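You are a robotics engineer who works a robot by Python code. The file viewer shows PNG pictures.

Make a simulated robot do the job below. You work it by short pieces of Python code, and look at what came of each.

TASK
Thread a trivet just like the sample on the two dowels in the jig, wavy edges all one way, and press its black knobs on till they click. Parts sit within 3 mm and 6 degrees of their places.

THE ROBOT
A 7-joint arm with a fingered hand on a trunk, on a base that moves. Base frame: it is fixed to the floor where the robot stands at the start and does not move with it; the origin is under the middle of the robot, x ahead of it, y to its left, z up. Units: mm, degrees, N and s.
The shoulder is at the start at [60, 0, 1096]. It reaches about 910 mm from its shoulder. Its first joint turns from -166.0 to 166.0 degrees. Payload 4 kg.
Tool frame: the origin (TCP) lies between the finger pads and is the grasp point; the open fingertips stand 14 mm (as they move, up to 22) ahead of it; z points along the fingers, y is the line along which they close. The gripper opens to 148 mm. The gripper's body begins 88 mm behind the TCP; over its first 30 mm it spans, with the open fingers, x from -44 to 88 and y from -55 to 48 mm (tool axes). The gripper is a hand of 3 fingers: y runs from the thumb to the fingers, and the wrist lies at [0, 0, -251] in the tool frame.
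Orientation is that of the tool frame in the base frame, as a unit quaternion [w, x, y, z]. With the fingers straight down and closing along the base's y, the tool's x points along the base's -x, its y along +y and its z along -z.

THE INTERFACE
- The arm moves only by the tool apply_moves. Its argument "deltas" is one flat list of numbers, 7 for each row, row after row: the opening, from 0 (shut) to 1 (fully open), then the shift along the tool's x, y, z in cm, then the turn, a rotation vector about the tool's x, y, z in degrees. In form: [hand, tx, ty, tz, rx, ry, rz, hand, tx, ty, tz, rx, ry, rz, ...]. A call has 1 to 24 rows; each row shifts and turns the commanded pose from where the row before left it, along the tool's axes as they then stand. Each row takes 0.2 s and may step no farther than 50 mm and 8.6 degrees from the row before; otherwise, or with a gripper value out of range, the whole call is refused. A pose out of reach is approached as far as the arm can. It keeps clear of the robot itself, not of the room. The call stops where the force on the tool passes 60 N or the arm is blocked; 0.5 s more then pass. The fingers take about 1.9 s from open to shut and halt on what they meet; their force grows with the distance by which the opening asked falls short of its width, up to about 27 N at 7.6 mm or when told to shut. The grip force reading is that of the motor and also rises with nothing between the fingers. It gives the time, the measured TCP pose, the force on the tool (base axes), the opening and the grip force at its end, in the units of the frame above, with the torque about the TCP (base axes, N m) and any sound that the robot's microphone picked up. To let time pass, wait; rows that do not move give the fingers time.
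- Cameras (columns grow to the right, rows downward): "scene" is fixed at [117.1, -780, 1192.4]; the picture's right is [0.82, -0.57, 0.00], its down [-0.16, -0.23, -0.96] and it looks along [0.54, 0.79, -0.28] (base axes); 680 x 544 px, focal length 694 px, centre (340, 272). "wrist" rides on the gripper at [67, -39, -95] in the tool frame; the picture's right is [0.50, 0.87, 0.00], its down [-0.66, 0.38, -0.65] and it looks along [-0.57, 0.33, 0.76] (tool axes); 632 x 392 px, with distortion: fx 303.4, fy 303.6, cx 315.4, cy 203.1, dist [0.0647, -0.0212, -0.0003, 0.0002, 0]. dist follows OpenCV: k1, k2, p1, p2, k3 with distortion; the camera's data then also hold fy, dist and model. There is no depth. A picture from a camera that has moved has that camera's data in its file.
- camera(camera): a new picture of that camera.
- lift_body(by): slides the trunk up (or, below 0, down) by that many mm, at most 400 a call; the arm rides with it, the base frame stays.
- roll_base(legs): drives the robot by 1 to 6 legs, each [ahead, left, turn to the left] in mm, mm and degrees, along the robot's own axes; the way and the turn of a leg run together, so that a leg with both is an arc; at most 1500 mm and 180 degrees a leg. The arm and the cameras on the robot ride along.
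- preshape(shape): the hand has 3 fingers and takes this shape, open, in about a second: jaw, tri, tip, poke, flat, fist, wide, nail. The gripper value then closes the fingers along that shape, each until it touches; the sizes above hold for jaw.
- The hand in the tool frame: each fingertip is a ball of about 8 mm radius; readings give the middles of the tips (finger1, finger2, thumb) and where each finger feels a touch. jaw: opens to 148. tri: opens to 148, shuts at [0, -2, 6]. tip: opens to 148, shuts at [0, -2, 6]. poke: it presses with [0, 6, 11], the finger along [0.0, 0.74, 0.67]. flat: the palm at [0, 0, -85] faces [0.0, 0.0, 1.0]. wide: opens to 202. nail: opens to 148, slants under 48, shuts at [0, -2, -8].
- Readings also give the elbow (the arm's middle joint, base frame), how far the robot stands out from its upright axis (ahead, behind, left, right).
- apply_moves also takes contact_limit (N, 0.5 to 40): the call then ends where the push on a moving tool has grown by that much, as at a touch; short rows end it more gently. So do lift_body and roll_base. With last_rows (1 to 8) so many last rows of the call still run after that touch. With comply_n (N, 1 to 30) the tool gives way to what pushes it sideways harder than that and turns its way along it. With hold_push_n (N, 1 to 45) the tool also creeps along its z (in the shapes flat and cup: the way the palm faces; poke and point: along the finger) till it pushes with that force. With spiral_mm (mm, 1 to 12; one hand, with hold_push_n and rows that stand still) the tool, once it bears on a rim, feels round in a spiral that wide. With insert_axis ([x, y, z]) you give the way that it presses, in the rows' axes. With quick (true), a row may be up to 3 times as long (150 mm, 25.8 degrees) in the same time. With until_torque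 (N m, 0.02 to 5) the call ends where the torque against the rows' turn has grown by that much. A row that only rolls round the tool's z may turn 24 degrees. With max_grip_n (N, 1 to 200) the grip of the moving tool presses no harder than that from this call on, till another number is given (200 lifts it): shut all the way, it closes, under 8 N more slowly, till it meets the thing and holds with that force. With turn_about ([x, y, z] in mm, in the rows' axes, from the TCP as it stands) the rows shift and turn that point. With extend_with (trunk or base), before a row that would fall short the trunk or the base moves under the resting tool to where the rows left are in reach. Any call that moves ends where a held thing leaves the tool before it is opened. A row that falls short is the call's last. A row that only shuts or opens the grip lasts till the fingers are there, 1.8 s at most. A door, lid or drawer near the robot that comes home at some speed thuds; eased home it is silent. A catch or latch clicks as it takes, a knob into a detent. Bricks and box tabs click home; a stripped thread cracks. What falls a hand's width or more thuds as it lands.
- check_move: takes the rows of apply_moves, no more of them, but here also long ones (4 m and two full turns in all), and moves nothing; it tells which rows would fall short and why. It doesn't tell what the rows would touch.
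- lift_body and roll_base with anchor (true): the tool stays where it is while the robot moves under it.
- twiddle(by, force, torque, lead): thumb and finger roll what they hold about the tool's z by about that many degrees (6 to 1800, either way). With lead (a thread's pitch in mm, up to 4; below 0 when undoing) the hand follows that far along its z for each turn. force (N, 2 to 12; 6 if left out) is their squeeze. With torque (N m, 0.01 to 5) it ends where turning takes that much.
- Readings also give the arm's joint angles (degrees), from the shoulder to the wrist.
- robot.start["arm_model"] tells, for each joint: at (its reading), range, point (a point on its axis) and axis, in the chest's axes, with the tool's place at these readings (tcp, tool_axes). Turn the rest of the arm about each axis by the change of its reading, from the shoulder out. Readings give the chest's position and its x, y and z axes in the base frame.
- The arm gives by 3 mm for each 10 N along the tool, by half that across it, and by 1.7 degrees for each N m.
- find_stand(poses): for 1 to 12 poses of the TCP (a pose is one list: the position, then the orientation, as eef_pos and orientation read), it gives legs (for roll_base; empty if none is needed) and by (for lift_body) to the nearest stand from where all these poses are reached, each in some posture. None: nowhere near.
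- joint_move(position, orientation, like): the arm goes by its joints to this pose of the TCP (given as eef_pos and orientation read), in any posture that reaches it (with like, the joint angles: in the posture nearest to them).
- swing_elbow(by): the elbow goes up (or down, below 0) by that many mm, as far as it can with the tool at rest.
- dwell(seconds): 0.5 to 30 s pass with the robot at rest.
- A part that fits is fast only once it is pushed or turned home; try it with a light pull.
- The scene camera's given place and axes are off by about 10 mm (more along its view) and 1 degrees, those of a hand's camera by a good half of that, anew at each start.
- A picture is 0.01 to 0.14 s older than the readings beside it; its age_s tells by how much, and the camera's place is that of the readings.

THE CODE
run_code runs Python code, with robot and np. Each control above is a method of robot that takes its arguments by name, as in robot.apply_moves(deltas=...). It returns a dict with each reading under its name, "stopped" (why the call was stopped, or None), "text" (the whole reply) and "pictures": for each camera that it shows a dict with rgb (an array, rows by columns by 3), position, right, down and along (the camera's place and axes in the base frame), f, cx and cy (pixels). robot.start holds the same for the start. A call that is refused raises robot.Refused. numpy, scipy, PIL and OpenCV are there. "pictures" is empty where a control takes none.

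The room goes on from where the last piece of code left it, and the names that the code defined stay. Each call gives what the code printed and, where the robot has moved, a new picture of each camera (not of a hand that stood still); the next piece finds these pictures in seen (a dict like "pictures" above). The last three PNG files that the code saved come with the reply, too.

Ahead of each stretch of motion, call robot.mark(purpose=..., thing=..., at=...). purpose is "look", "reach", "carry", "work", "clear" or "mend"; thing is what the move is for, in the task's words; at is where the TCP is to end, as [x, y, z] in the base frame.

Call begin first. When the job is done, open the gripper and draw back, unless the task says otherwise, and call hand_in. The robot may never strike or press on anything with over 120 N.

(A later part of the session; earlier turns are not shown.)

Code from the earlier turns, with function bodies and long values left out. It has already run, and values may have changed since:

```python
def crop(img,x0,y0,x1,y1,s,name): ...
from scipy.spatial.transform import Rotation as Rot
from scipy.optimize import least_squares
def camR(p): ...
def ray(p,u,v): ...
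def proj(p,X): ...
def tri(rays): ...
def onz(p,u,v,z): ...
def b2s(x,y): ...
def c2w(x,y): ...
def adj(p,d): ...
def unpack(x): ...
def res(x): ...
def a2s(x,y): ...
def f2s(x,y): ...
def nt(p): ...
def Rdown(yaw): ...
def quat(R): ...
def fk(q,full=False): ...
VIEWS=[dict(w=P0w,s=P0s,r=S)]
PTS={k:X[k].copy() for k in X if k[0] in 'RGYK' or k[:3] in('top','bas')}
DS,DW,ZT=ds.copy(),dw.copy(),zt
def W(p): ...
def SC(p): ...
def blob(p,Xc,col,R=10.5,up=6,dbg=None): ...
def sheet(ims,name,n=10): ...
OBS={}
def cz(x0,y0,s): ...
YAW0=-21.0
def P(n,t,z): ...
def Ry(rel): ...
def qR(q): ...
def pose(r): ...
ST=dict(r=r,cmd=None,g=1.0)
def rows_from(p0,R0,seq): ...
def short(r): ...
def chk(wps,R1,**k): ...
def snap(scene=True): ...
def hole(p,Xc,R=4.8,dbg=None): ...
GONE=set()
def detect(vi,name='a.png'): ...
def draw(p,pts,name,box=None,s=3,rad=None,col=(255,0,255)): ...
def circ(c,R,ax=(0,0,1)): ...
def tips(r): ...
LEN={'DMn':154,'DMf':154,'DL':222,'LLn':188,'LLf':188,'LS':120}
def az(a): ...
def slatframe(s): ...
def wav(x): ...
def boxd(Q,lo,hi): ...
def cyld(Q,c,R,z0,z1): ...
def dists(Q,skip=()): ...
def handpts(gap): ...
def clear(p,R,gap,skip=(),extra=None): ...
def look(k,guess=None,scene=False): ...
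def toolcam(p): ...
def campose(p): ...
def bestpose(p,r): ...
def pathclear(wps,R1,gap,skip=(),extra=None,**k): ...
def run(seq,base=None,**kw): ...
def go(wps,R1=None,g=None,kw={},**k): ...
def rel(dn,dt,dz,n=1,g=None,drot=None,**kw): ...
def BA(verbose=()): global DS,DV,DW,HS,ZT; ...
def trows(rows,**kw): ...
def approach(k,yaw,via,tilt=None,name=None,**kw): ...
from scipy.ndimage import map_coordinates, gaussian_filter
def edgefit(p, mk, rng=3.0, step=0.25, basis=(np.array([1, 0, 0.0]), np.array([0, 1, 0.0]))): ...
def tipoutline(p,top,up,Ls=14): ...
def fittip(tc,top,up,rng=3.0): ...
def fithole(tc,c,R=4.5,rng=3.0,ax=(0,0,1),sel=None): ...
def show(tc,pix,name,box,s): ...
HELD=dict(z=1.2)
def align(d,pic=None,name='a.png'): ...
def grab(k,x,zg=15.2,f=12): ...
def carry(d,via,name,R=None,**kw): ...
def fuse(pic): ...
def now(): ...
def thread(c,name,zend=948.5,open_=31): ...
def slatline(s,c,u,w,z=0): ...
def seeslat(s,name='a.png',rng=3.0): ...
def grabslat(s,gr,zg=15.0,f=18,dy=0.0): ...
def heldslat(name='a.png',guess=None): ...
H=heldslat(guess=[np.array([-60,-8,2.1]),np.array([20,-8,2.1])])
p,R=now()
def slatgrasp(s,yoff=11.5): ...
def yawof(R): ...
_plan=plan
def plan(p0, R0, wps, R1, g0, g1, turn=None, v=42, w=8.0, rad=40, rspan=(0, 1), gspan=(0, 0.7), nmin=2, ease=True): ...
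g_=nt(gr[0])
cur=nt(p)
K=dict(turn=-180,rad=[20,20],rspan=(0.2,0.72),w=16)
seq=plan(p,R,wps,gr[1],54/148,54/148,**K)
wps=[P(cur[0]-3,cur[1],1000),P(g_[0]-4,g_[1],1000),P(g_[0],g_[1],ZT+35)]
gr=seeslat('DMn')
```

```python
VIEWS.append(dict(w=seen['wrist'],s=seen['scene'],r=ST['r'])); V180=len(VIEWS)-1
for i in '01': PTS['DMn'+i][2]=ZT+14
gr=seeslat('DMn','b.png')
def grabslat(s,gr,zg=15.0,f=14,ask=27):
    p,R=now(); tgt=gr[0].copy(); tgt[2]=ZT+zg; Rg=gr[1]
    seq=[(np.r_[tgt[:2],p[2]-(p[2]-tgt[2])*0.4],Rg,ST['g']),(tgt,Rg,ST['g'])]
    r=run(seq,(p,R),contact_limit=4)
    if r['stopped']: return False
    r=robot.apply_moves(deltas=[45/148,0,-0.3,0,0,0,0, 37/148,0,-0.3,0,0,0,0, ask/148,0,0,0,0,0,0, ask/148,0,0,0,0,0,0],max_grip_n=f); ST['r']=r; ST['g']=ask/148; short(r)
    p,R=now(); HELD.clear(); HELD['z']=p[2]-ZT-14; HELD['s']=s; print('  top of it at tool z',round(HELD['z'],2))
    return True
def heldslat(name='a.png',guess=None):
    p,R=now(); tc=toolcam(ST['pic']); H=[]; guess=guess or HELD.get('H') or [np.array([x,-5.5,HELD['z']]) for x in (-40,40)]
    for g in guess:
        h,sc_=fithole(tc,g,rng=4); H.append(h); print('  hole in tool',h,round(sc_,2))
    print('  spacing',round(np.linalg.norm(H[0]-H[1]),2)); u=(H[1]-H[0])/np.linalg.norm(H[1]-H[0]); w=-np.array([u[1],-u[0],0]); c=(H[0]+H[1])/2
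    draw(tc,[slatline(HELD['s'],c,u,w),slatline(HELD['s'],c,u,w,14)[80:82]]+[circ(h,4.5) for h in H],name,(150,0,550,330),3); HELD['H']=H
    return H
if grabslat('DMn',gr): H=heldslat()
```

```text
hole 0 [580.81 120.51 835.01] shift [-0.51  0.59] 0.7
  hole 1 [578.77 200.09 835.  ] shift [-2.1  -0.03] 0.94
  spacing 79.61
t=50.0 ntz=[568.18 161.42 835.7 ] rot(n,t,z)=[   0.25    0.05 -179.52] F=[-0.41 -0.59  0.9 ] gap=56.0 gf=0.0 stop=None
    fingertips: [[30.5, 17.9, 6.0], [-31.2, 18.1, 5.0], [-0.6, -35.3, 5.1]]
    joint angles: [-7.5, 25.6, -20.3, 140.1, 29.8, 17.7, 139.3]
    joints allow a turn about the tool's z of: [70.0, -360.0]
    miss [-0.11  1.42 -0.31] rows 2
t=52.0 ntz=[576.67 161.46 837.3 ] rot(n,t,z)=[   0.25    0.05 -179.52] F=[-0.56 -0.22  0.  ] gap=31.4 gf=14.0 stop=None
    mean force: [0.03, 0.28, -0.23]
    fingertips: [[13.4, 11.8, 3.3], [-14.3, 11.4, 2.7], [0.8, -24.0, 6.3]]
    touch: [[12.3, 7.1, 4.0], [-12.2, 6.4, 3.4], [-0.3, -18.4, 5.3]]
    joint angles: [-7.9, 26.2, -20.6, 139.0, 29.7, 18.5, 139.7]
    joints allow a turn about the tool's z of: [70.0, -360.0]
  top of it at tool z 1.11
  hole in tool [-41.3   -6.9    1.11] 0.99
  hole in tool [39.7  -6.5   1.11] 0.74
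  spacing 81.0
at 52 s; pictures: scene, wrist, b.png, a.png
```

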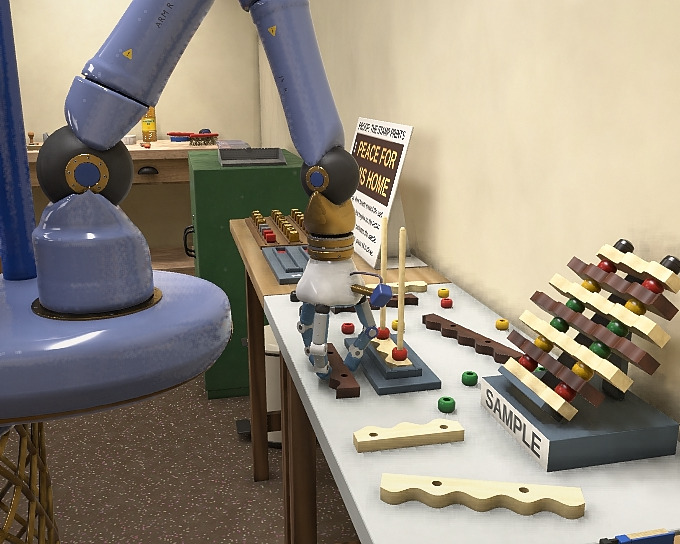

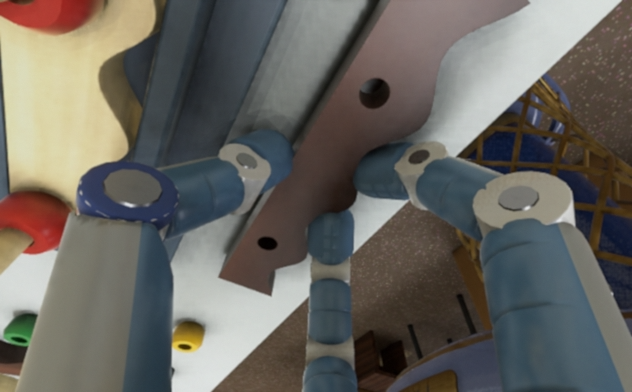

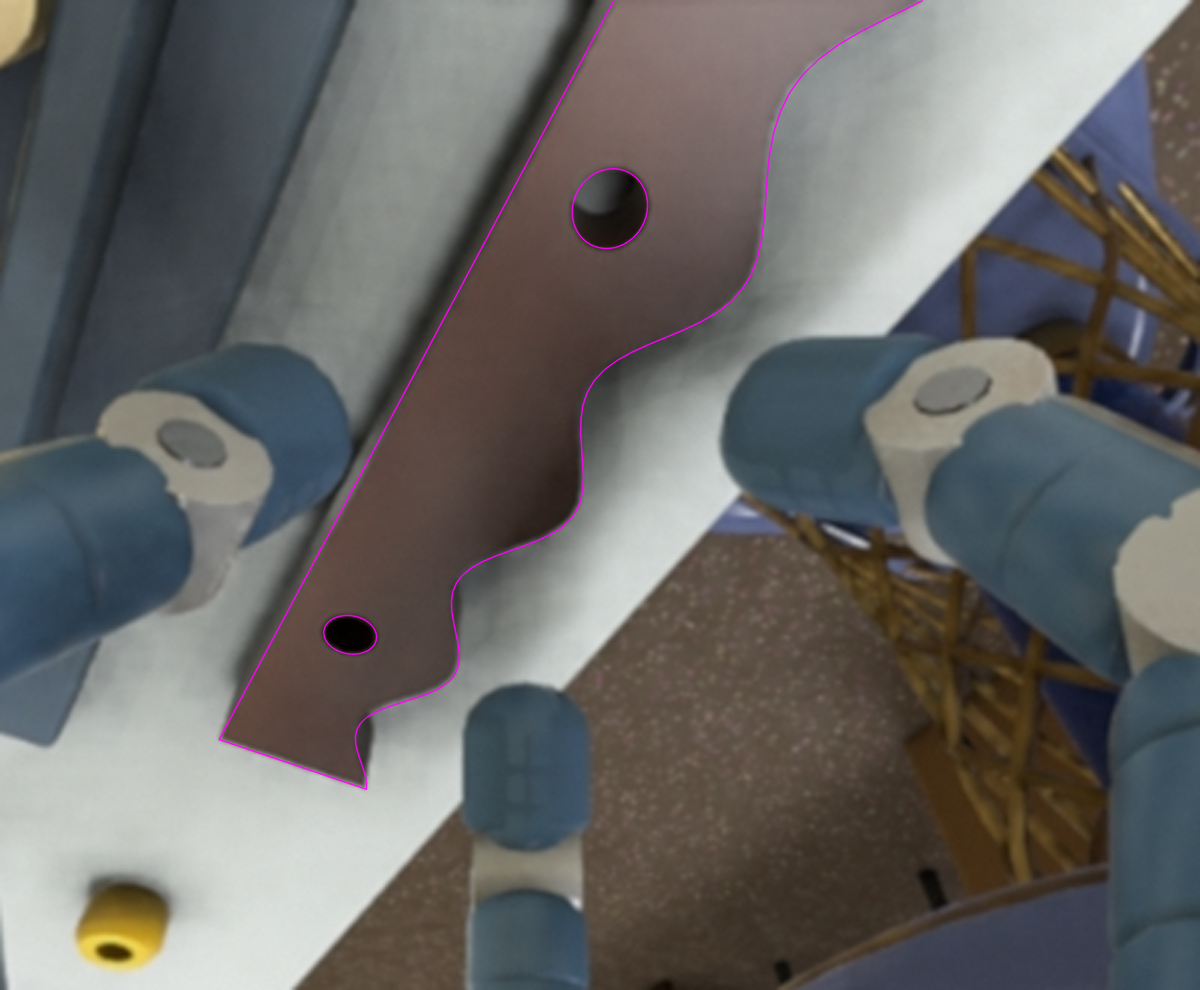

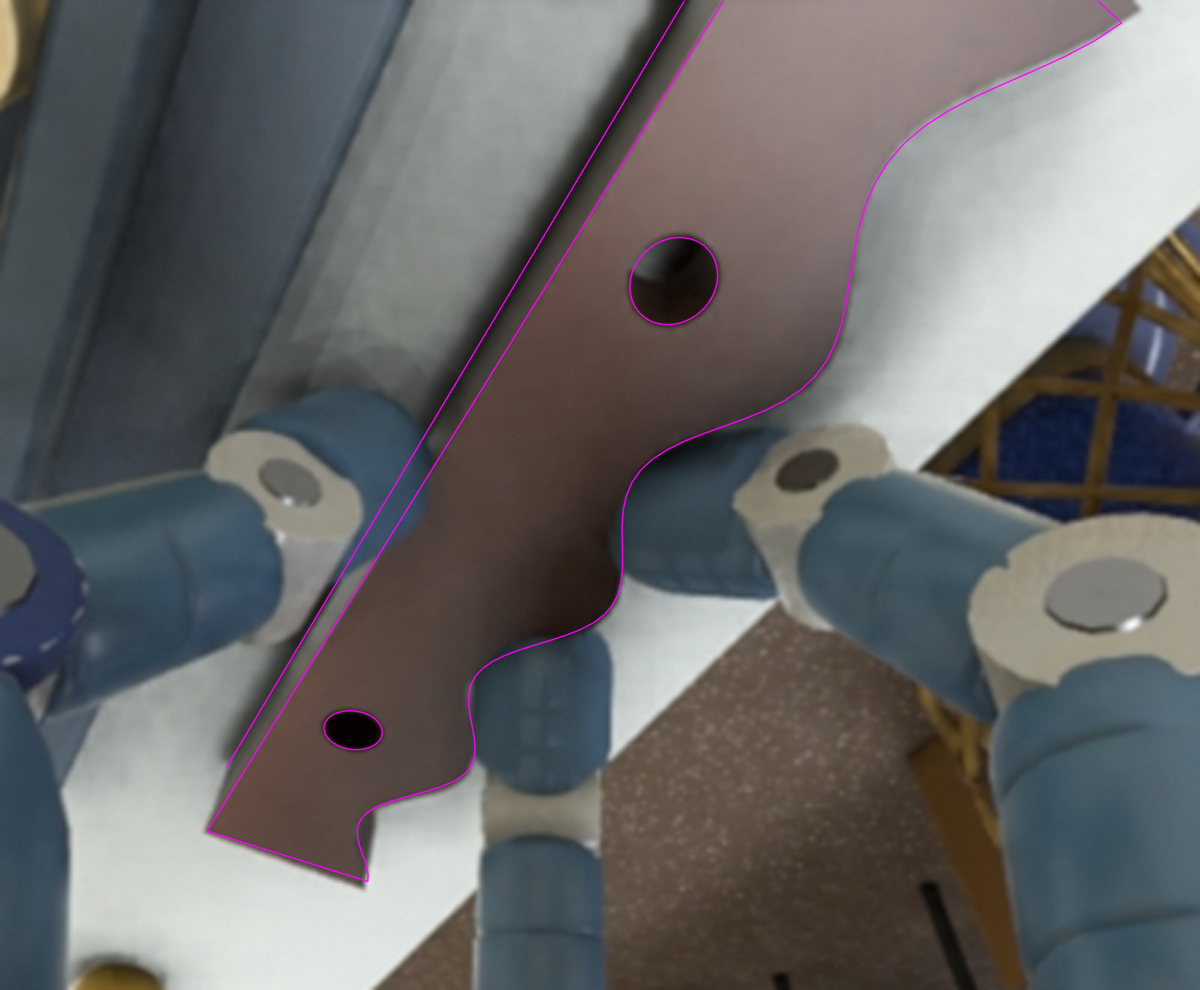

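```python
SH=np.array([11.,15.25,4.75,4.5,0.6,14.])  # straight offset, wave mean, amplitude, hole radius, extra half length, thickness
def slatmodel(s,sh):
    # slat axes: x along, y to the wavy side, z down from the top face
    L=LEN[s]/2+sh[4]; xs=np.linspace(-1,1,90)*(L-2); a=np.linspace(0,2*np.pi,28,endpoint=False); C=[]
    C.append(np.c_[xs,sh[1]+sh[2]*np.cos(2*np.pi*xs/40),0*xs]); C.append(np.c_[xs[::2],-sh[0]+0*xs[::2],0*xs[::2]]); C.append(np.c_[xs[::2],-sh[0]+0*xs[::2],sh[5]+0*xs[::2]])
    for x in (-40,40): C.append(np.c_[x+sh[3]*np.cos(a),sh[3]*np.sin(a),0*a])
    for x in (-L,L): C.append(np.c_[np.full(8,x),np.linspace(-8,9,8),np.zeros(8)])
    return C
def slatfit(s,tc,x6,shape=False,name=None,rngs=(4,2.5,1.5),tipsT=None,bottom=True,prior=None):
    img=np.log(gaussian_filter(tc['rgb'].astype(np.float32),(0.6,0.6,0))+40); x=np.r_[x6,SH] if shape else np.array(x6,float); xs0=x.copy()
    def pts(x):
        Rm=Rot.from_rotvec(np.radians(x[3:6])).as_matrix(); return [proj(tc,c@Rm.T+x[:3]) for c in slatmodel(s,x[6:] if shape else SH)]
    for rg in rngs:
        U=pts(x); NR=[]
        for u in U:
            tg=np.gradient(u,axis=0); nr=np.c_[tg[:,1],-tg[:,0]]; NR.append(nr/np.linalg.norm(nr,axis=1,keepdims=True))
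        cid=np.concatenate([np.full(len(u),i) for i,u in enumerate(U)]); U=np.vstack(U);NR=np.vstack(NR); ds_=np.arange(-rg,rg+.01,0.1)
        Q=U[:,None]+NR[:,None]*ds_[None,:,None]; smp=lambda Q:np.stack([map_coordinates(img[...,c],[Q[...,1],Q[...,0]],order=3,mode='nearest') for c in range(3)],-1)
        d=smp(Q+NR[:,None]*0.7)-smp(Q-NR[:,None]*0.7); m=d.mean(-1,keepdims=True); G=np.sqrt(m[...,0]**2+4*((d-m)**2).sum(-1))
        j=G.argmax(1); ok=(j>0)&(j<len(ds_)-1)&(G.max(1)>0.05)&(U[:,0]>3)&(U[:,0]<628)&(U[:,1]>3)&(U[:,1]<388); Tg=U+NR*ds_[j][:,None]
        if not bottom: ok&=cid!=2
        if tipsT is not None:
            for t in tipsT:
                e=np.r_[t[:2]/np.linalg.norm(t[:2]),0]
                for c_,ra in [(t,10.5),(t+e*5-[0,0,8],11.5),(t+e*10-[0,0,16],12),(t+e*19-[0,0,30],12)]:
                    ok&=np.linalg.norm(U-proj(tc,c_),axis=1)>ra*tc['f']/((c_-tc['position'])@tc['along'])
        wt=np.where(cid==2,0.4,1.0)
        def rs(x):
            r=(((np.vstack(pts(x))-Tg)*NR).sum(1)*wt)[ok]/0.4
            if shape: r=np.r_[r,(x[3:5]-xs0[3:5])/0.01]
            return r
        so=least_squares(rs,x,loss='soft_l1'); x=so.x
    sd=np.sqrt(np.diag(np.linalg.pinv(so.jac.T@so.jac)))
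    print('  fit',x,'sd',sd[:6],'rms',round(float(np.sqrt(np.mean(so.fun**2))*0.4),2),'n',ok.sum())
    if name: show(tc,[np.repeat(np.vstack(pts(x))[ok],2,0)],name,(150,0,550,330),3)
    return x
v=VIEWS[V180]; _r=ST['r']; ST['r']=v['r']; pv,Rv=fuse(v['w']); ST['r']=_r; tcv=toolcam(v['w'])
h0=Rv.T@(P(580.81,120.51,835)-pv);h1=Rv.T@(P(578.77,200.09,835)-pv); e=Rot.from_matrix(Rv.T@Rdown(YAW0-178.5)).as_rotvec(degrees=True)
xf=slatfit('DMn',tcv,np.r_[(h0+h1)/2,e],shape=True,name='b.png',tipsT=np.array(v['r']['fingertips']))
SH=xf[6:].copy(); SH[5]=14; print(SH)
xf2=slatfit('DMn',tcv,xf[:6],tipsT=np.array(v['r']['fingertips']))
p,R=now(); tc=toolcam(ST['pic'])
xh=slatfit('DMn',tc,np.r_[-0.5,-6.7,0.5,0,0,0.3],name='a.png',tipsT=np.array(ST['r']['fingertips']))
```

```text
fit [ -2.42 -10.55  22.66  -0.11  -0.01  -0.71  11.08  15.02   4.77   4.5    0.27  28.64] sd [0.05 0.06 0.13 0.01 0.01 0.03] rms 0.39 n 214
[11.08 15.02  4.77  4.5   0.27 14.  ]
  fit [ -2.29 -10.66  22.13   0.65   0.36  -0.82] sd [0.06 0.05 0.2  0.36 0.12 0.05] rms 0.4 n 190
  fit [-0.1  -7.03  0.24 -2.17 -0.1   0.27] sd [0.04 0.04 0.12 0.24 0.08 0.04] rms 0.39 n 183
at 52 s; pictures: b.png, a.png
```

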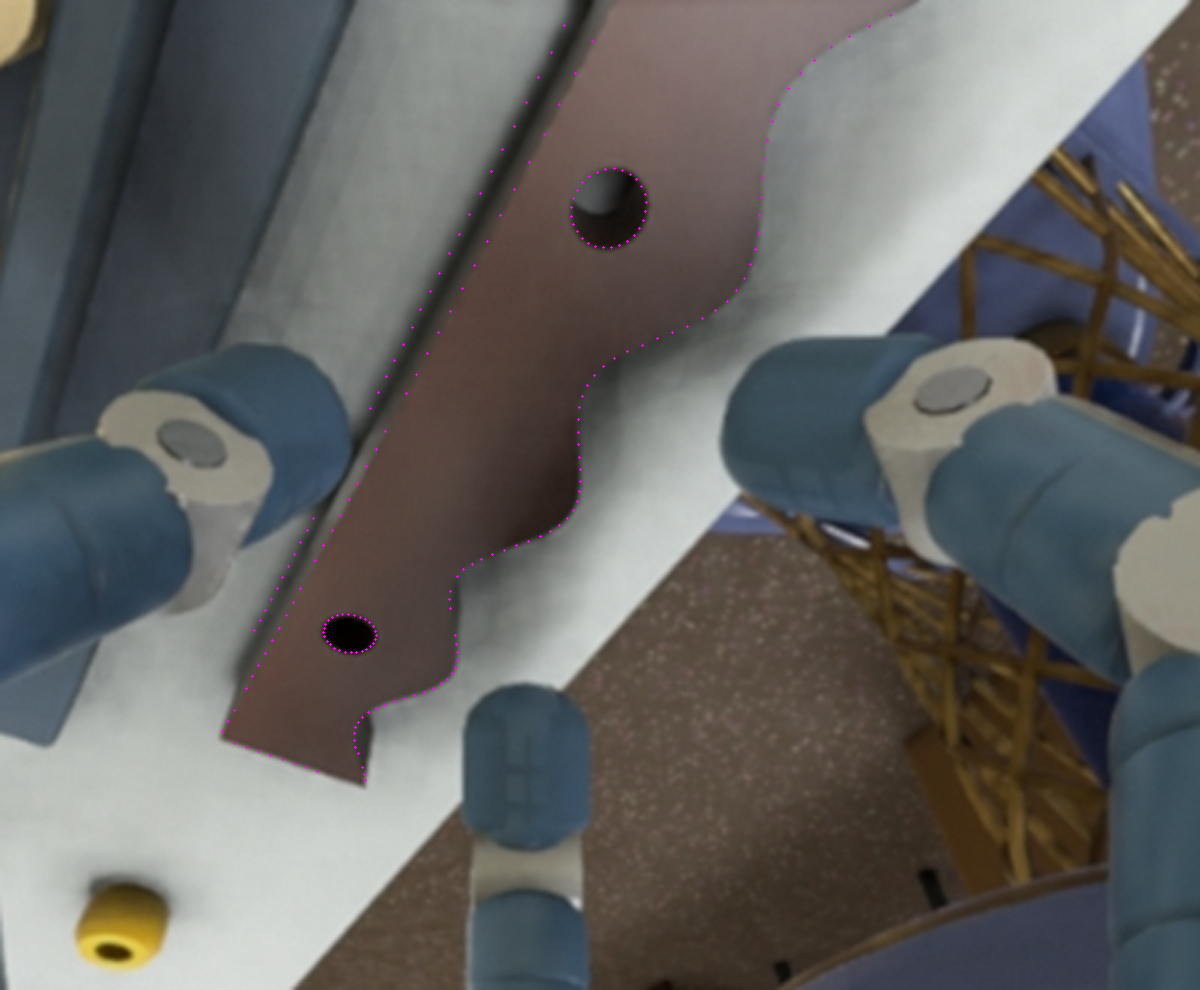

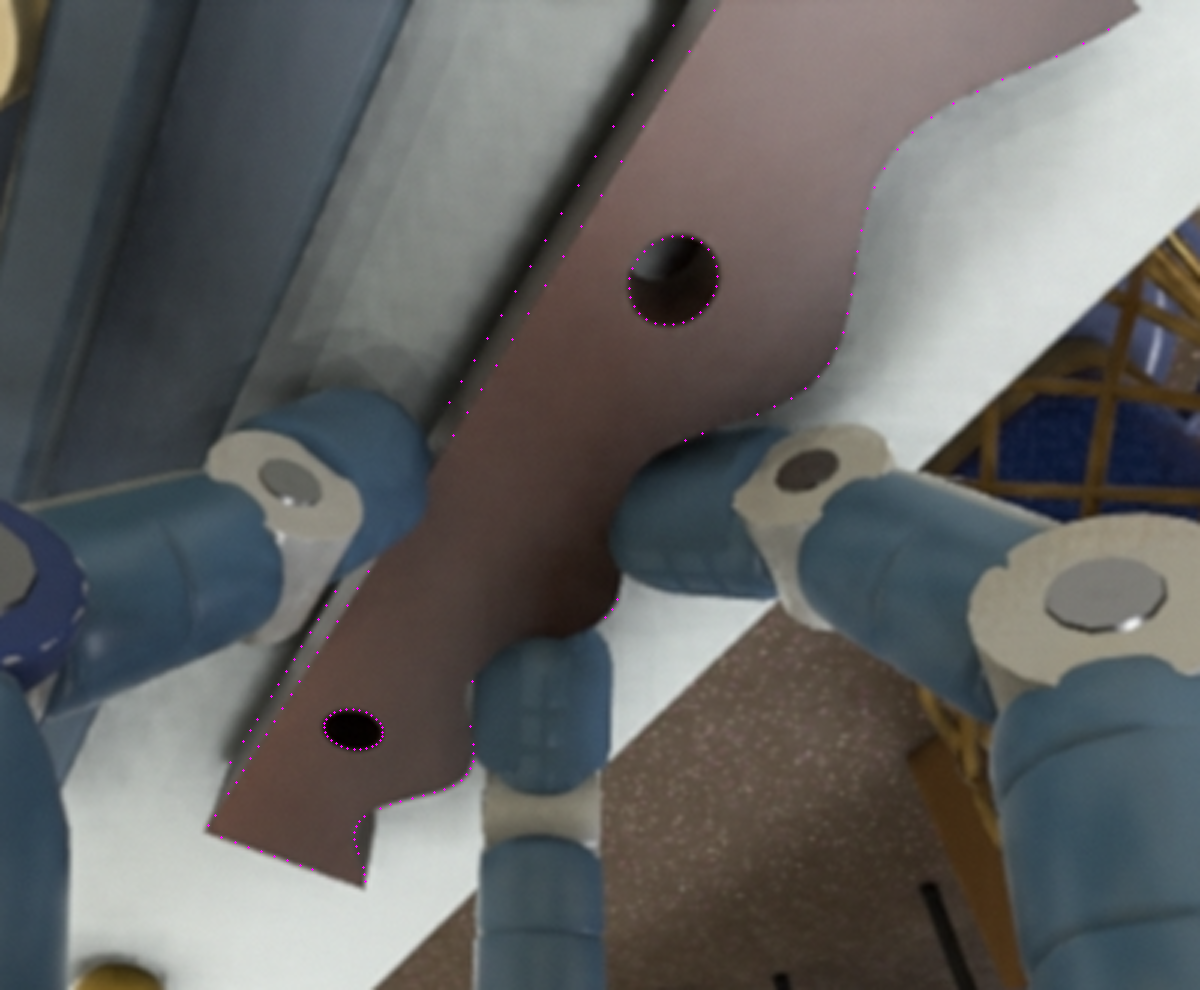

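```python
HELD['x']=xh; GONE.add('DMn')
def dowelframe():
    a,b=PTS['topA'],PTS['topB']; u=(a-b); u[2]=0; u/=np.linalg.norm(u); z=np.array([0,0,-1.]); return (a+b)/2,np.c_[u,np.cross(z,u),z]
def toolfor(x6,h,back=0.,roll=1.0):
    # tool pose that puts the held slat's underside h above the dowel tips
    c,Rd=dowelframe(); Rs=Rot.from_rotvec(np.radians(x6[3:6])).as_matrix(); Rs2=Rot.from_rotvec(np.radians(x6[3:6]*np.array([roll,roll,1]))).as_matrix()
    R=Rd@Rs2.T; return c+[0,0,h]+Rd[:,1]*back-R@(x6[:3]+Rs@np.array([0,0,14.])),R
def slatextra(s):
    xs=np.linspace(-LEN[s]/2+6,LEN[s]/2-6,25); return np.vstack([np.c_[xs,0*xs+y,0*xs+7] for y in (-11,6)]),np.full(50,8.)
tp,tR=toolfor(xh,20,16); print(nt(tp),yawof(tR))
cur=nt(now()[0]); t_=nt(tp)
wps=[P(cur[0],cur[1],900),P(cur[0]+5,t_[1],1066),tp]
pathclear(wps,tR,31,extra=slatextra('DMn'),rad=[30,40])
robot.mark(purpose="carry",thing="medium dark slat onto the dowels",at=[float(a) for a in P(655,173,950)])
r=go(wps,tR,rad=[30,40],v=36)
p,R=now(); tc=toolcam(ST['pic'])
xh=slatfit('DMn',tc,xh,name='a.png',tipsT=np.array(ST['r']['fingertips']))
```

```text
[ 638.88  172.7  1057.12] 180.00094518245024
  clearance [(12.3, 'jig', [577.0, 161.0, 849.0]), (20.5, 'dowelA', [639.0, 173.0, 1057.0]), (29.9, 'stack', [576.0, 162.0, 873.0])]
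t=54.5 ntz=[ 638.17  172.16 1057.  ] rot(n,t,z)=[ -3.25   0.01 179.94] F=[-0.5  -0.09 -0.5 ] gap=32.1 gf=14.0 stop=None
    fingertips: [[15.0, 8.7, 4.4], [-14.9, 9.1, 3.3], [-0.2, -24.6, 6.6]]
    touch: [[12.0, 4.9, 3.3], [-12.8, 4.4, 4.1], [0.5, -19.6, 5.4]]
    joint angles: [-14.0, 2.7, -22.2, 116.0, 1.5, 59.6, 170.4]
    joints allow a turn about the tool's z of: [0.0, -340.0]
    miss [-0.71 -0.53 -0.12] rows 10
  fit [ 0.53 -8.54 -1.43 -3.72  1.44  0.28] sd [0.09 0.11 0.21 0.49 0.19 0.09] rms 0.58 n 97
at 54 s; pictures: scene, wrist, a.png
```

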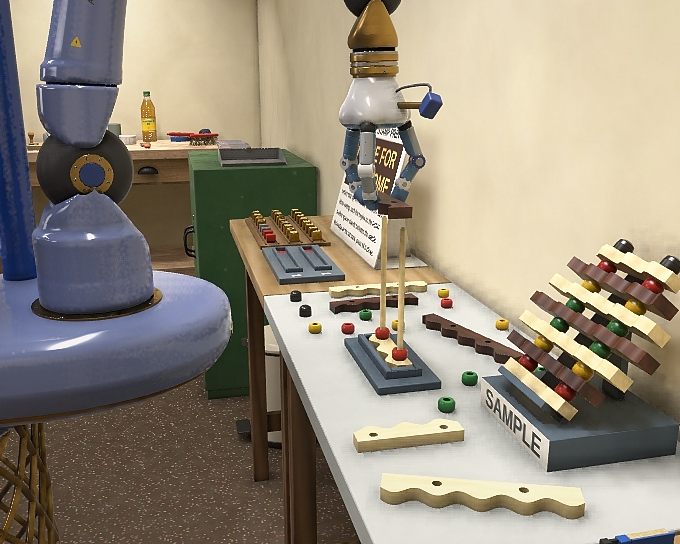

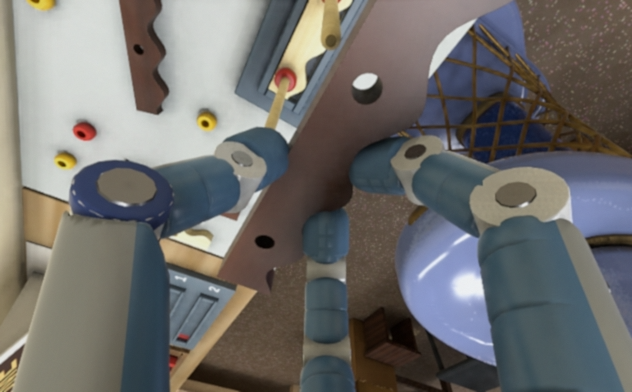

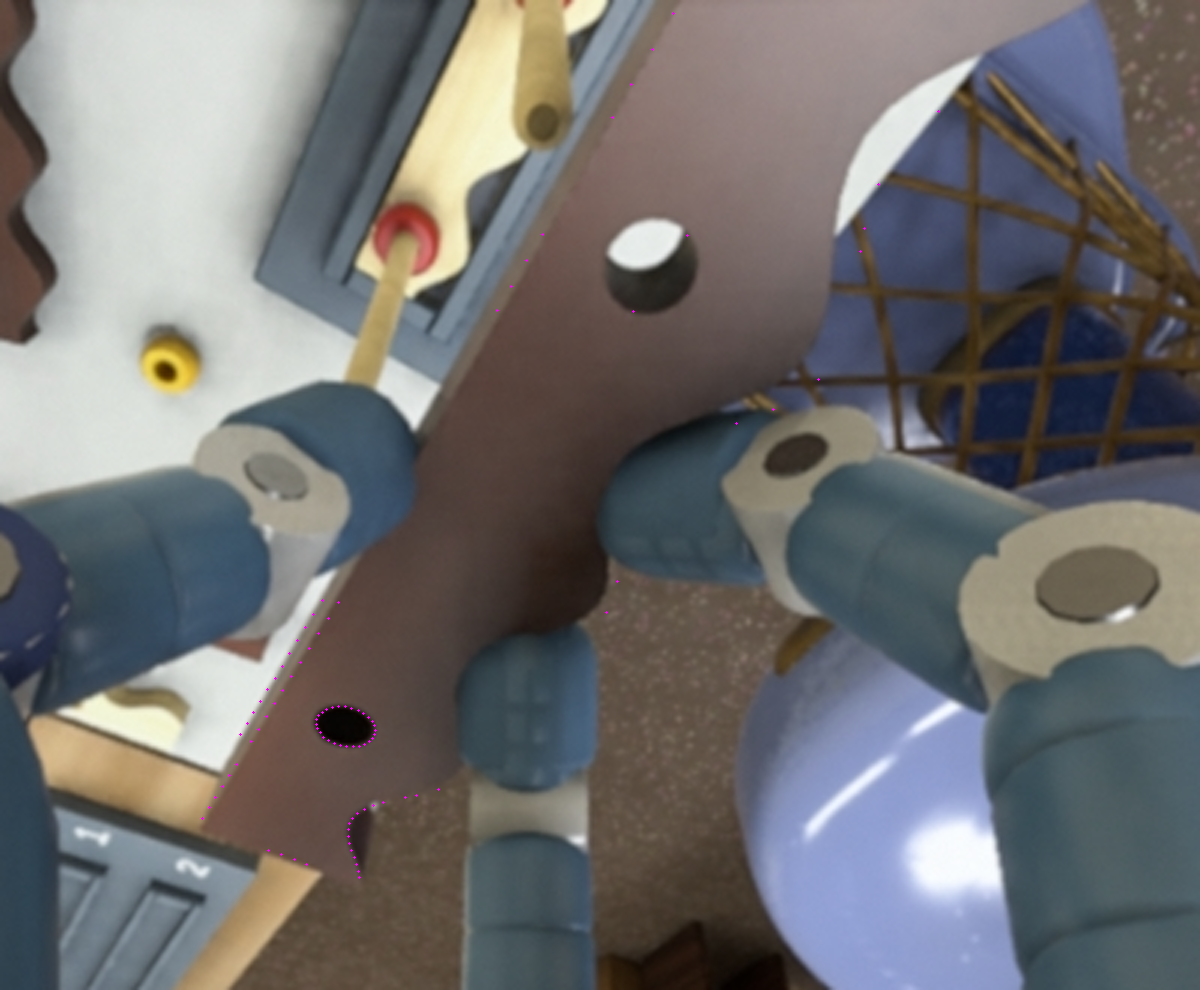

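```python
def short(r):
    p,R=pose(r); z=nt(R[:,2])
    print(f"t={r['t']} ntz={nt(p)} yaw={(yawof(R)+270)%360-270:.2f} lean(n,t)={np.degrees(z[:2])} F={nt(np.array(r['force']))} M={nt(np.array(r['moment']))} gap={r['finger_gap']} gf={r['finger_force']} stop={r['stopped']}")
    for l in r['text'].split('\n'):
        if l.split(':')[0] not in ('t','eef_pos','orientation','force','moment','finger_gap','finger_force','shape','elbow','trunk travel left (down, up)','robot x, y, heading','stands out','chest position','chest axes',"joints allow a turn about the tool's z of"): print('   ',l)
VIEWS.append(dict(w=seen['wrist'],s=seen['scene'],r=ST['r'])); VS1=len(VIEWS)-1
def holeinit(tc,x6,rng=5):
    Rs=Rot.from_rotvec(np.radians(x6[3:6])).as_matrix(); H=[fithole(tc,x6[:3]+Rs@np.array([x,0,0.]),rng=rng)[0] for x in (-40,40)]
    d=H[1]-H[0]; x=np.array(x6,float); x[:3]=(H[0]+H[1])/2; x[5]=np.degrees(np.arctan2(d[1],d[0])); print('  holes',H[0],H[1]); return x
x0=holeinit(tc,np.r_[0,-9,0,-2,0,0])
xh=slatfit('DMn',tc,x0,name='a.png',tipsT=np.array(ST['r']['fingertips']),rngs=(5,3,2,1.5))
top=R.T@(PTS['topA']-p); up=R.T@np.array([0,0,1.])
f,s_=fithole(tc,top,R=2.4,ax=up); print('dowel A by pose',top,'by picture',f,s_,nt(p+R@f))
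cV=detect(VS1,'c.png')
crop(seen['scene']['rgb'],345,170,435,250,11,'b.png')
```

```text
holes [-39.9  -8.8   0. ] [40.  -9.8  0. ]
  fit [-0.25 -9.03  0.72 -3.03 -0.35 -0.58] sd [0.06 0.04 0.14 0.28 0.1  0.04] rms 0.51 n 166
dowel A by pose [ 38.83 -22.29  34.18] by picture [ 39.13 -20.69  34.18] 0.56202596 [ 660.62  132.53 1023.14]
K1 [272.33 209.07] [ -0.1  -11.76] 14.6
K2 [252.44 263.37] [2.13 9.36] 21.2
Y3 [ 65.23 159.91] [ 0.99 -0.62] 12.3
R4 [ 84.32 130.84] [ 1.22 -0.8 ] 12.4
Y2 [206.61 120.18] [ 0.41 -0.82] 11.3
DL1 [138.12  49.15] [ 0.53 -0.47] 4.3
LLf0 [171.61 229.59] [-1.65 -4.69] 15.8
at 54 s; pictures: a.png, c.png, b.png
```

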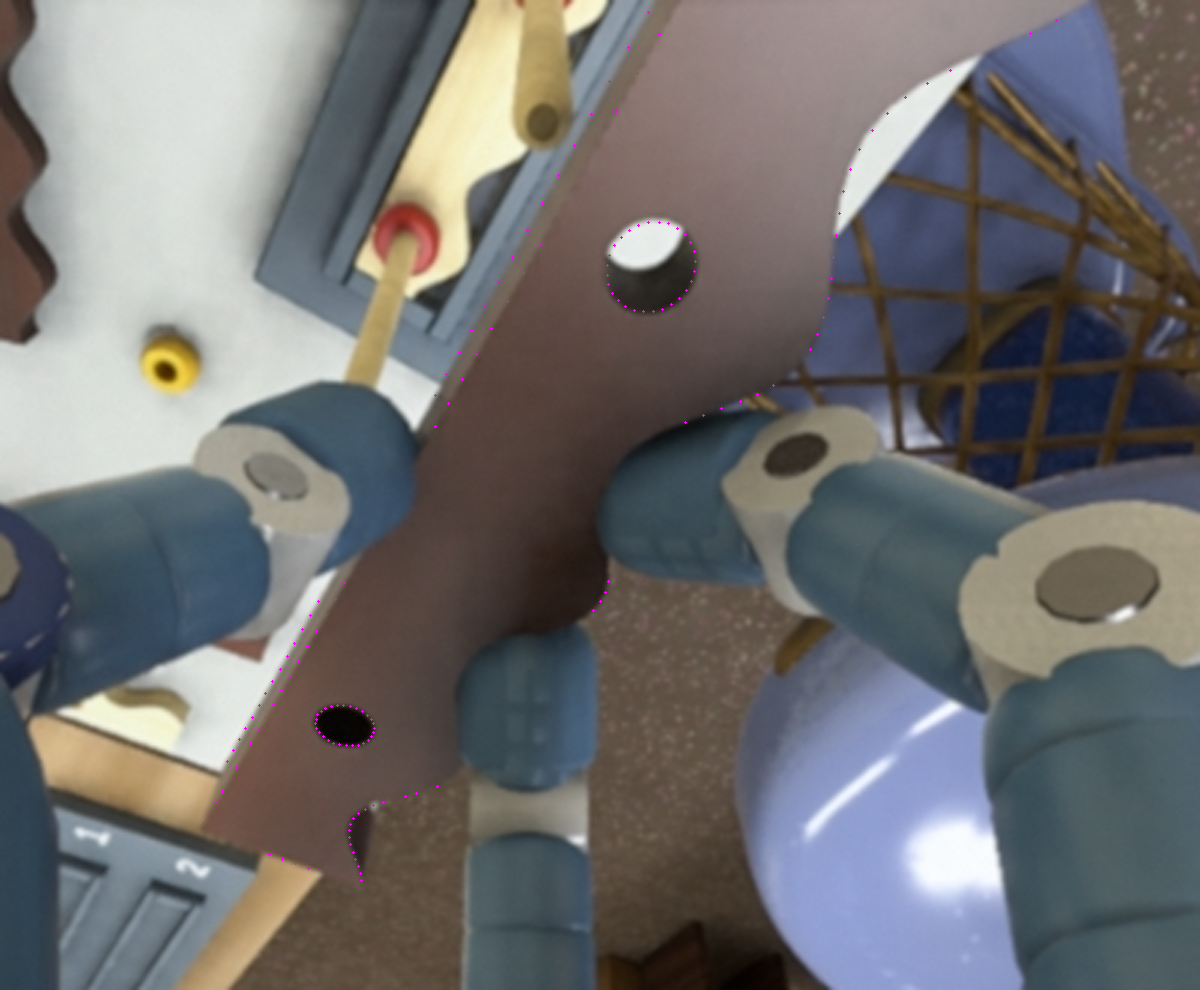

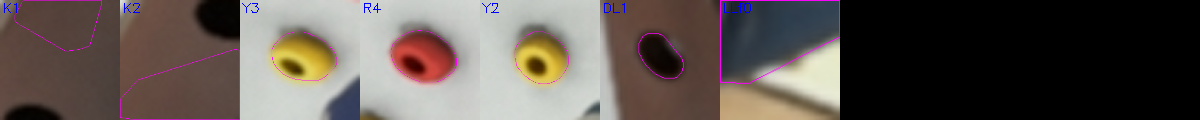

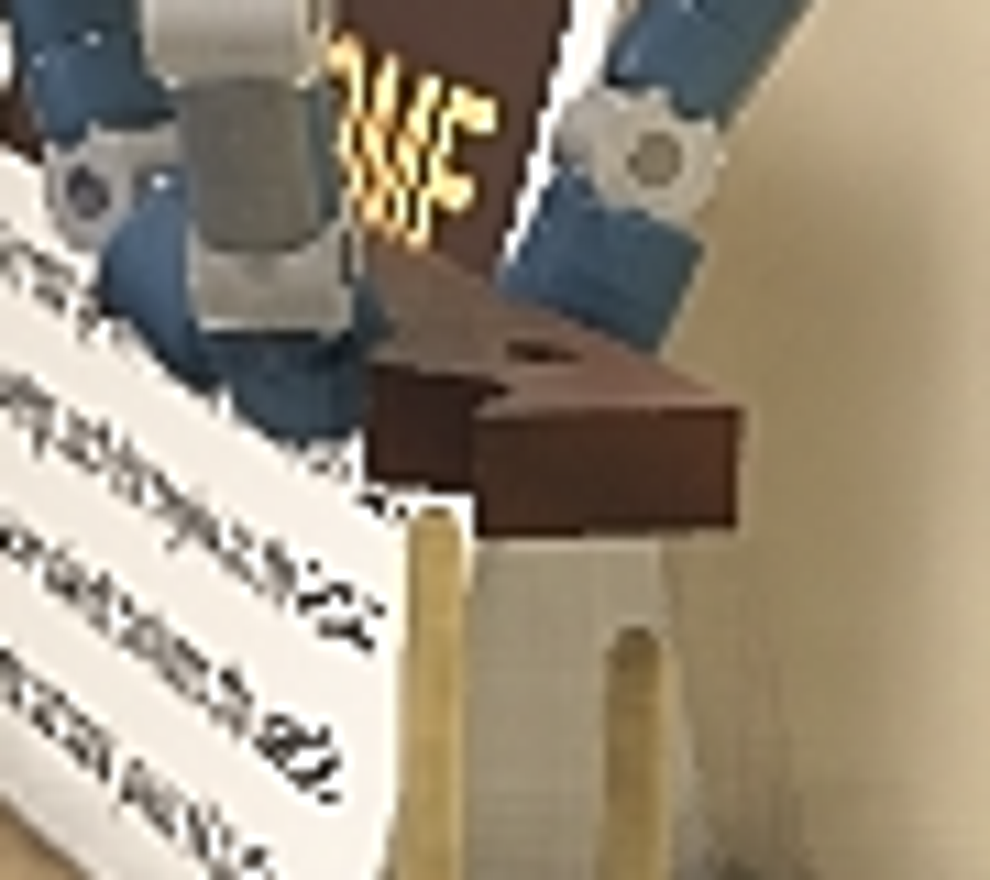

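```python
for k in ['R4','Y2']: OBS[(VS1,'w',k)]=(cV[k],0.4)
OBS[(VS1,'w','Y3')]=(cV['Y3']+[-0.2,0],0.5); OBS[(VS1,'w','DL1')]=(cV['DL1']+[0.3,-0.3],0.5); OBS[(VS1,'w','topA')]=(proj(tc,f)[0],0.3)
OBS[(V180,'w','Y1')]=(cz(150,0,3)(122,928),0.5)
BA(('topA','topB','Y1','Y2','Y3','R4')); print(DV[VS1],DV[V180])
p,R=now(); tc=toolcam(ST['pic'])
xh=slatfit('DMn',tc,holeinit(tc,xh),tipsT=np.array(ST['r']['fingertips']),rngs=(3,2,1.5))
top=R.T@(PTS['topA']-p); f,s_=fithole(tc,top,R=2.4,ax=R.T@np.array([0,0,1.])); off=R@(f-top); print('offset',nt(off))
tp,tR=toolfor(xh,4.5); tp=tp+off; print(nt(tp),yawof(tR))
seq=[(p+(tp-p)*np.array([a,a,b]),tR,ST['g']) for a,b in [(0.5,0.3),(0.9,0.7),(1,1)]]
r=run(seq,(p,R))
p,R=now(); tc=toolcam(ST['pic']); print('now off target',nt(p-tp))
xh2=slatfit('DMn',tc,holeinit(tc,xh),name='a.png',tipsT=np.array(ST['r']['fingertips']),rngs=(3,2,1.5))
sp=robot.camera(camera='scene')['pictures']['scene']
Rs=Rot.from_rotvec(np.radians(xh2[3:6])).as_matrix(); tw=lambda Q:p+(np.atleast_2d(Q)@Rs.T+xh2[:3])@R.T
print('hole bottoms',[nt(tw([x,0,14])[0]) for x in (40,-40)],'dowels',nt(PTS['topA']),nt(PTS['topB']))
L=77.3; draw(SC(sp),[tw([[L,-11,0],[L,-11,14],[L,18.6,14],[L,18.6,0],[L,-11,0]]),PTS['topA'],PTS['topB']],'b.png',(360,185,450,260),11)
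```

```text
cost 26.4 n 119 DS [-3.43 -3.94 -3.82  1.02  0.07  0.08] DW [-3.47  1.18  3.29 -0.14 -0.39 -0.27] +- [0.34 0.49 0.63 0.06 0.09 0.1 ] ZT 821.0 0.5 HS 13.93
R4 [832.25 400.46 828.  ] [1.06 1.07 0.52]
Y1 [584.48 326.85 827.97] [0.68 0.71 0.52]
Y2 [715.58 310.23 827.99] [0.73 0.74 0.52]
Y3 [849.18 458.35 828.  ] [1.2  1.13 0.52]
topA [ 661.51  132.51 1023.15] [0.3  0.31 0.65]
topB [ 661.13  212.91 1023.04] [0.44 0.49 0.67]
big {}
[-0.41 -0.05 -0.02 -0.07 -0.   -0.06] [ 0.24 -0.09  0.13  0.03  0.06 -0.01]
  holes [-40.34  -9.13   0.46] [ 39.55 -10.03   0.97]
  fit [-0.5  -9.45  0.99 -2.97 -0.35 -0.65] sd [0.06 0.05 0.14 0.27 0.1  0.04] rms 0.5 n 170
offset [-0.4   0.29 -0.01]
[ 651.43  172.57 1042.09] 178.92618322409317
t=55.5 ntz=[ 651.47  173.9  1041.9 ] yaw=-181.01 lean(n,t)=[ 2.95 -0.35] F=[ 0.09  0.04 -0.8 ] M=[-0.    0.01 -0.01] gap=32.0 gf=14.1 stop=None
    fingertips: [[15.0, 8.7, 4.4], [-16.1, 7.6, 3.5], [-0.2, -24.6, 6.6]]
    touch: [[11.9, 5.1, 3.9], [-14.1, 3.3, 4.4], [0.7, -20.6, 4.9]]
    joint angles: [-13.9, 5.3, -22.0, 116.0, 2.6, 56.1, 170.9]
    miss [ 0.04  1.33 -0.19] rows 3
now off target [-0.35  0.81 -1.03]
  holes [-40.2   -9.6    0.74] [39.3  -9.2   1.25]
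  fit [-0.74 -9.48  1.17 -1.85  0.2  -0.13] sd [0.06 0.05 0.13 0.29 0.09 0.04] rms 0.45 n 165
hole bottoms [array([ 660.77,  133.95, 1026.72]), array([ 660.98,  213.95, 1026.04])] dowels [ 661.51  132.51 1023.15] [ 661.13  212.91 1023.04]
at 56 s; pictures: scene, wrist, a.png, b.png
```

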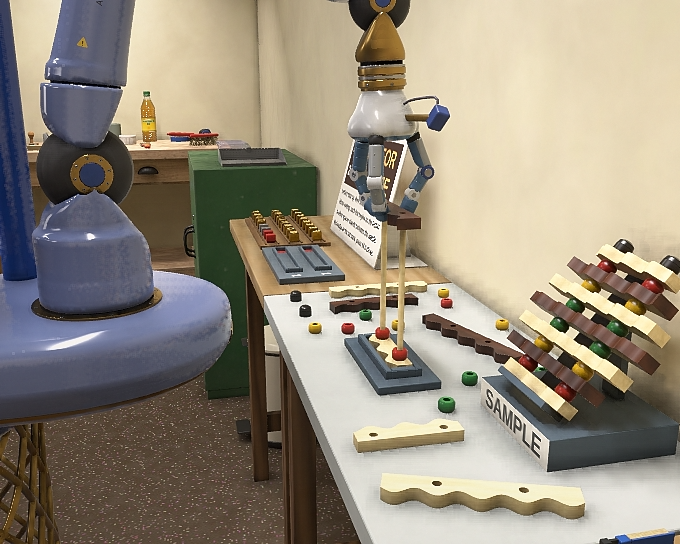

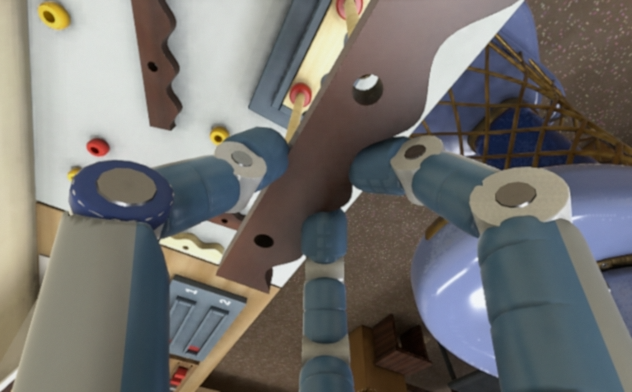

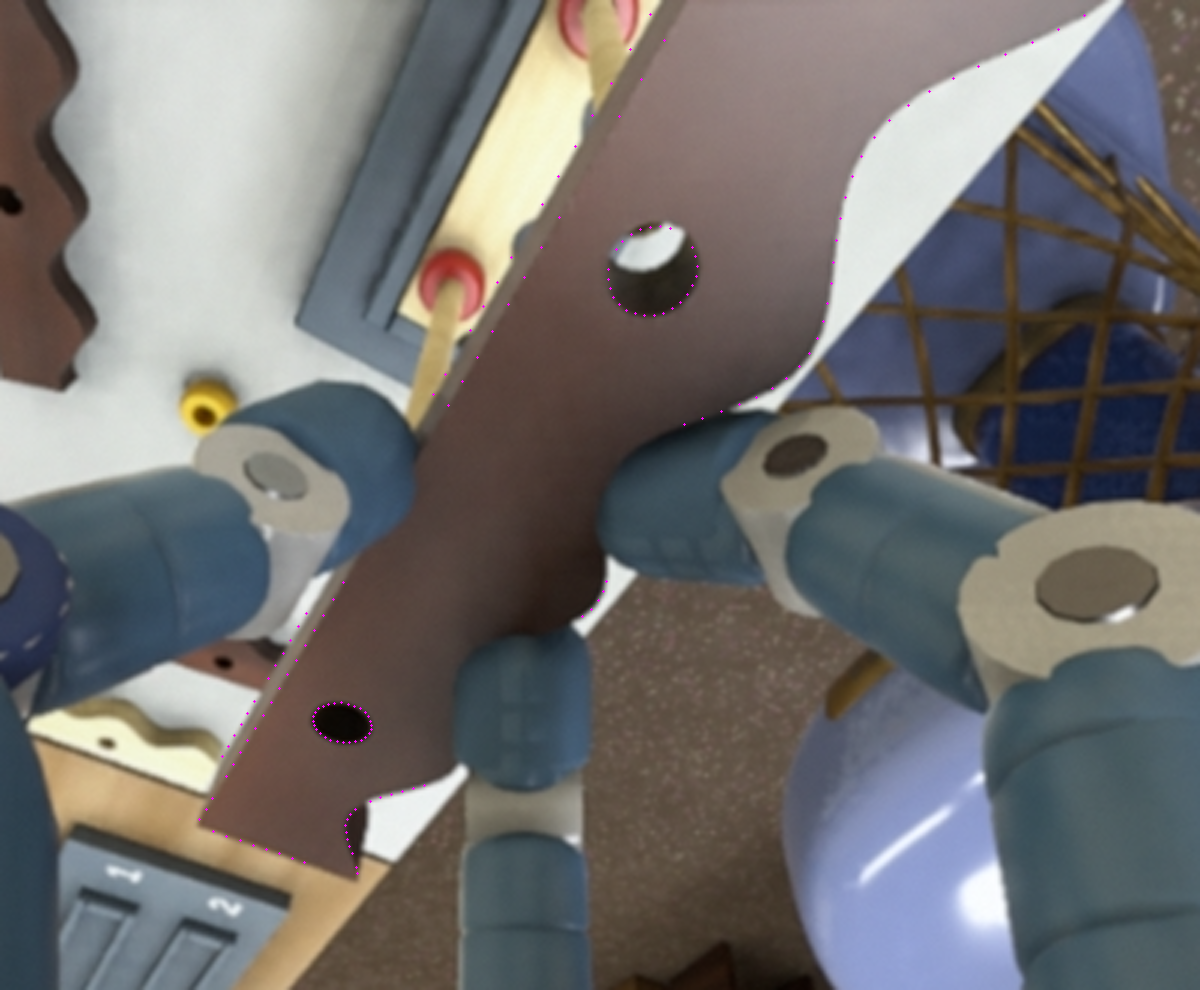

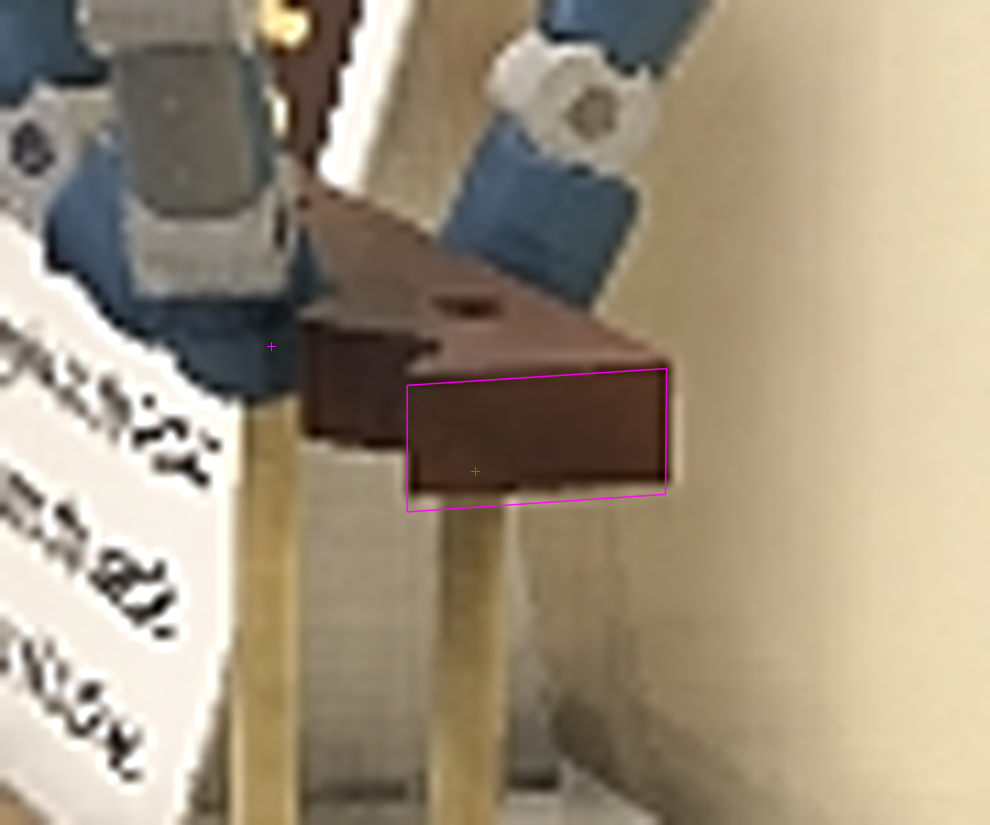

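```python
p,R=now()
r=run([(p+P(0.1,-0.9,-2),R,ST['g']),(p+P(0.1,-0.9,-10),R,ST['g']),(p+P(0.1,-0.9,-20),R,ST['g'])],(p,R),contact_limit=3)
```

```text
t=56.8 ntz=[ 650.7   172.85 1022.8 ] yaw=-181.01 lean(n,t)=[ 2.95 -0.35] F=[-0.56 -0.22  0.3 ] M=[-0.03 -0.02  0.  ] gap=32.7 gf=14.3 stop=None
    fingertips: [[15.0, 8.7, 4.4], [-16.1, 7.6, 3.5], [-0.2, -24.6, 6.6]]
    touch: [[12.6, 5.3, 4.3], [-13.7, 4.1, 3.9], [-0.4, -19.9, 5.0]]
    joint angles: [-13.5, 6.9, -22.0, 118.2, 3.4, 52.6, 170.1]
    miss [-0.47  0.36  1.74] rows 3
at 57 s; pictures: scene, wrist
```

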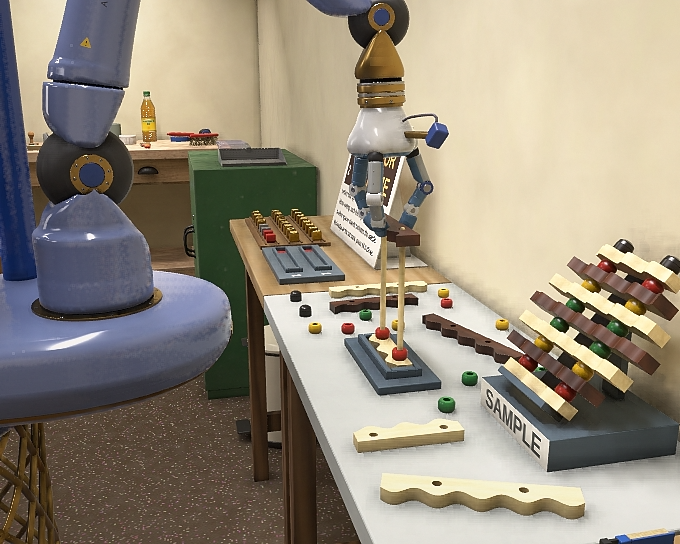

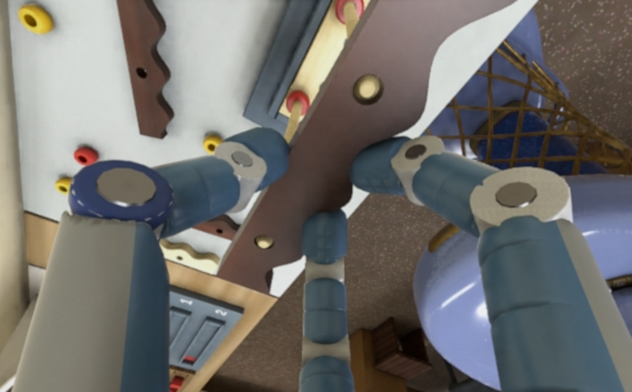

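```python
p,R=now(); r=rel(0,0,947.5-p[2],6)
if not r['stopped'] and r['force'][2]<4:
    robot.mark(purpose="clear",thing="medium dark slat",at=r['eef_pos'])
    ST['g']=50/148; r=trows([(0,0,0)])
```

```text
t=58.4 ntz=[651.52 170.26 948.3 ] yaw=-180.85 lean(n,t)=[ 2.95 -0.35] F=[ 0.26  0.43 -0.6 ] M=[0.   0.   0.02] gap=32.8 gf=13.8 stop=None
    fingertips: [[15.0, 8.7, 4.4], [-16.1, 7.6, 3.5], [-0.2, -24.6, 6.6]]
    touch: [[13.3, 5.2, 4.0], [-14.3, 4.4, 4.0], [-0.1, -20.1, 5.2]]
    joint angles: [-11.5, 15.0, -20.9, 123.7, 8.6, 39.6, 165.1]
    miss [ 0.99 -2.66  0.8 ] rows 6
t=59.9 ntz=[651.55 170.17 948.7 ] yaw=-181.01 lean(n,t)=[ 2.95 -0.35] F=[ 0.91 -0.39 -0.1 ] M=[0.02 0.01 0.01] gap=49.1 gf=0.1 stop=None
    mean force: [0.13, 0.05, -0.25]
    fingertips: [[28.1, 16.2, 6.2], [-27.8, 16.2, 6.1], [0.6, -33.7, 6.9]]
    joint angles: [-11.5, 15.0, -21.0, 123.7, 8.6, 39.6, 165.1]
at 60 s; pictures: scene, wrist
```

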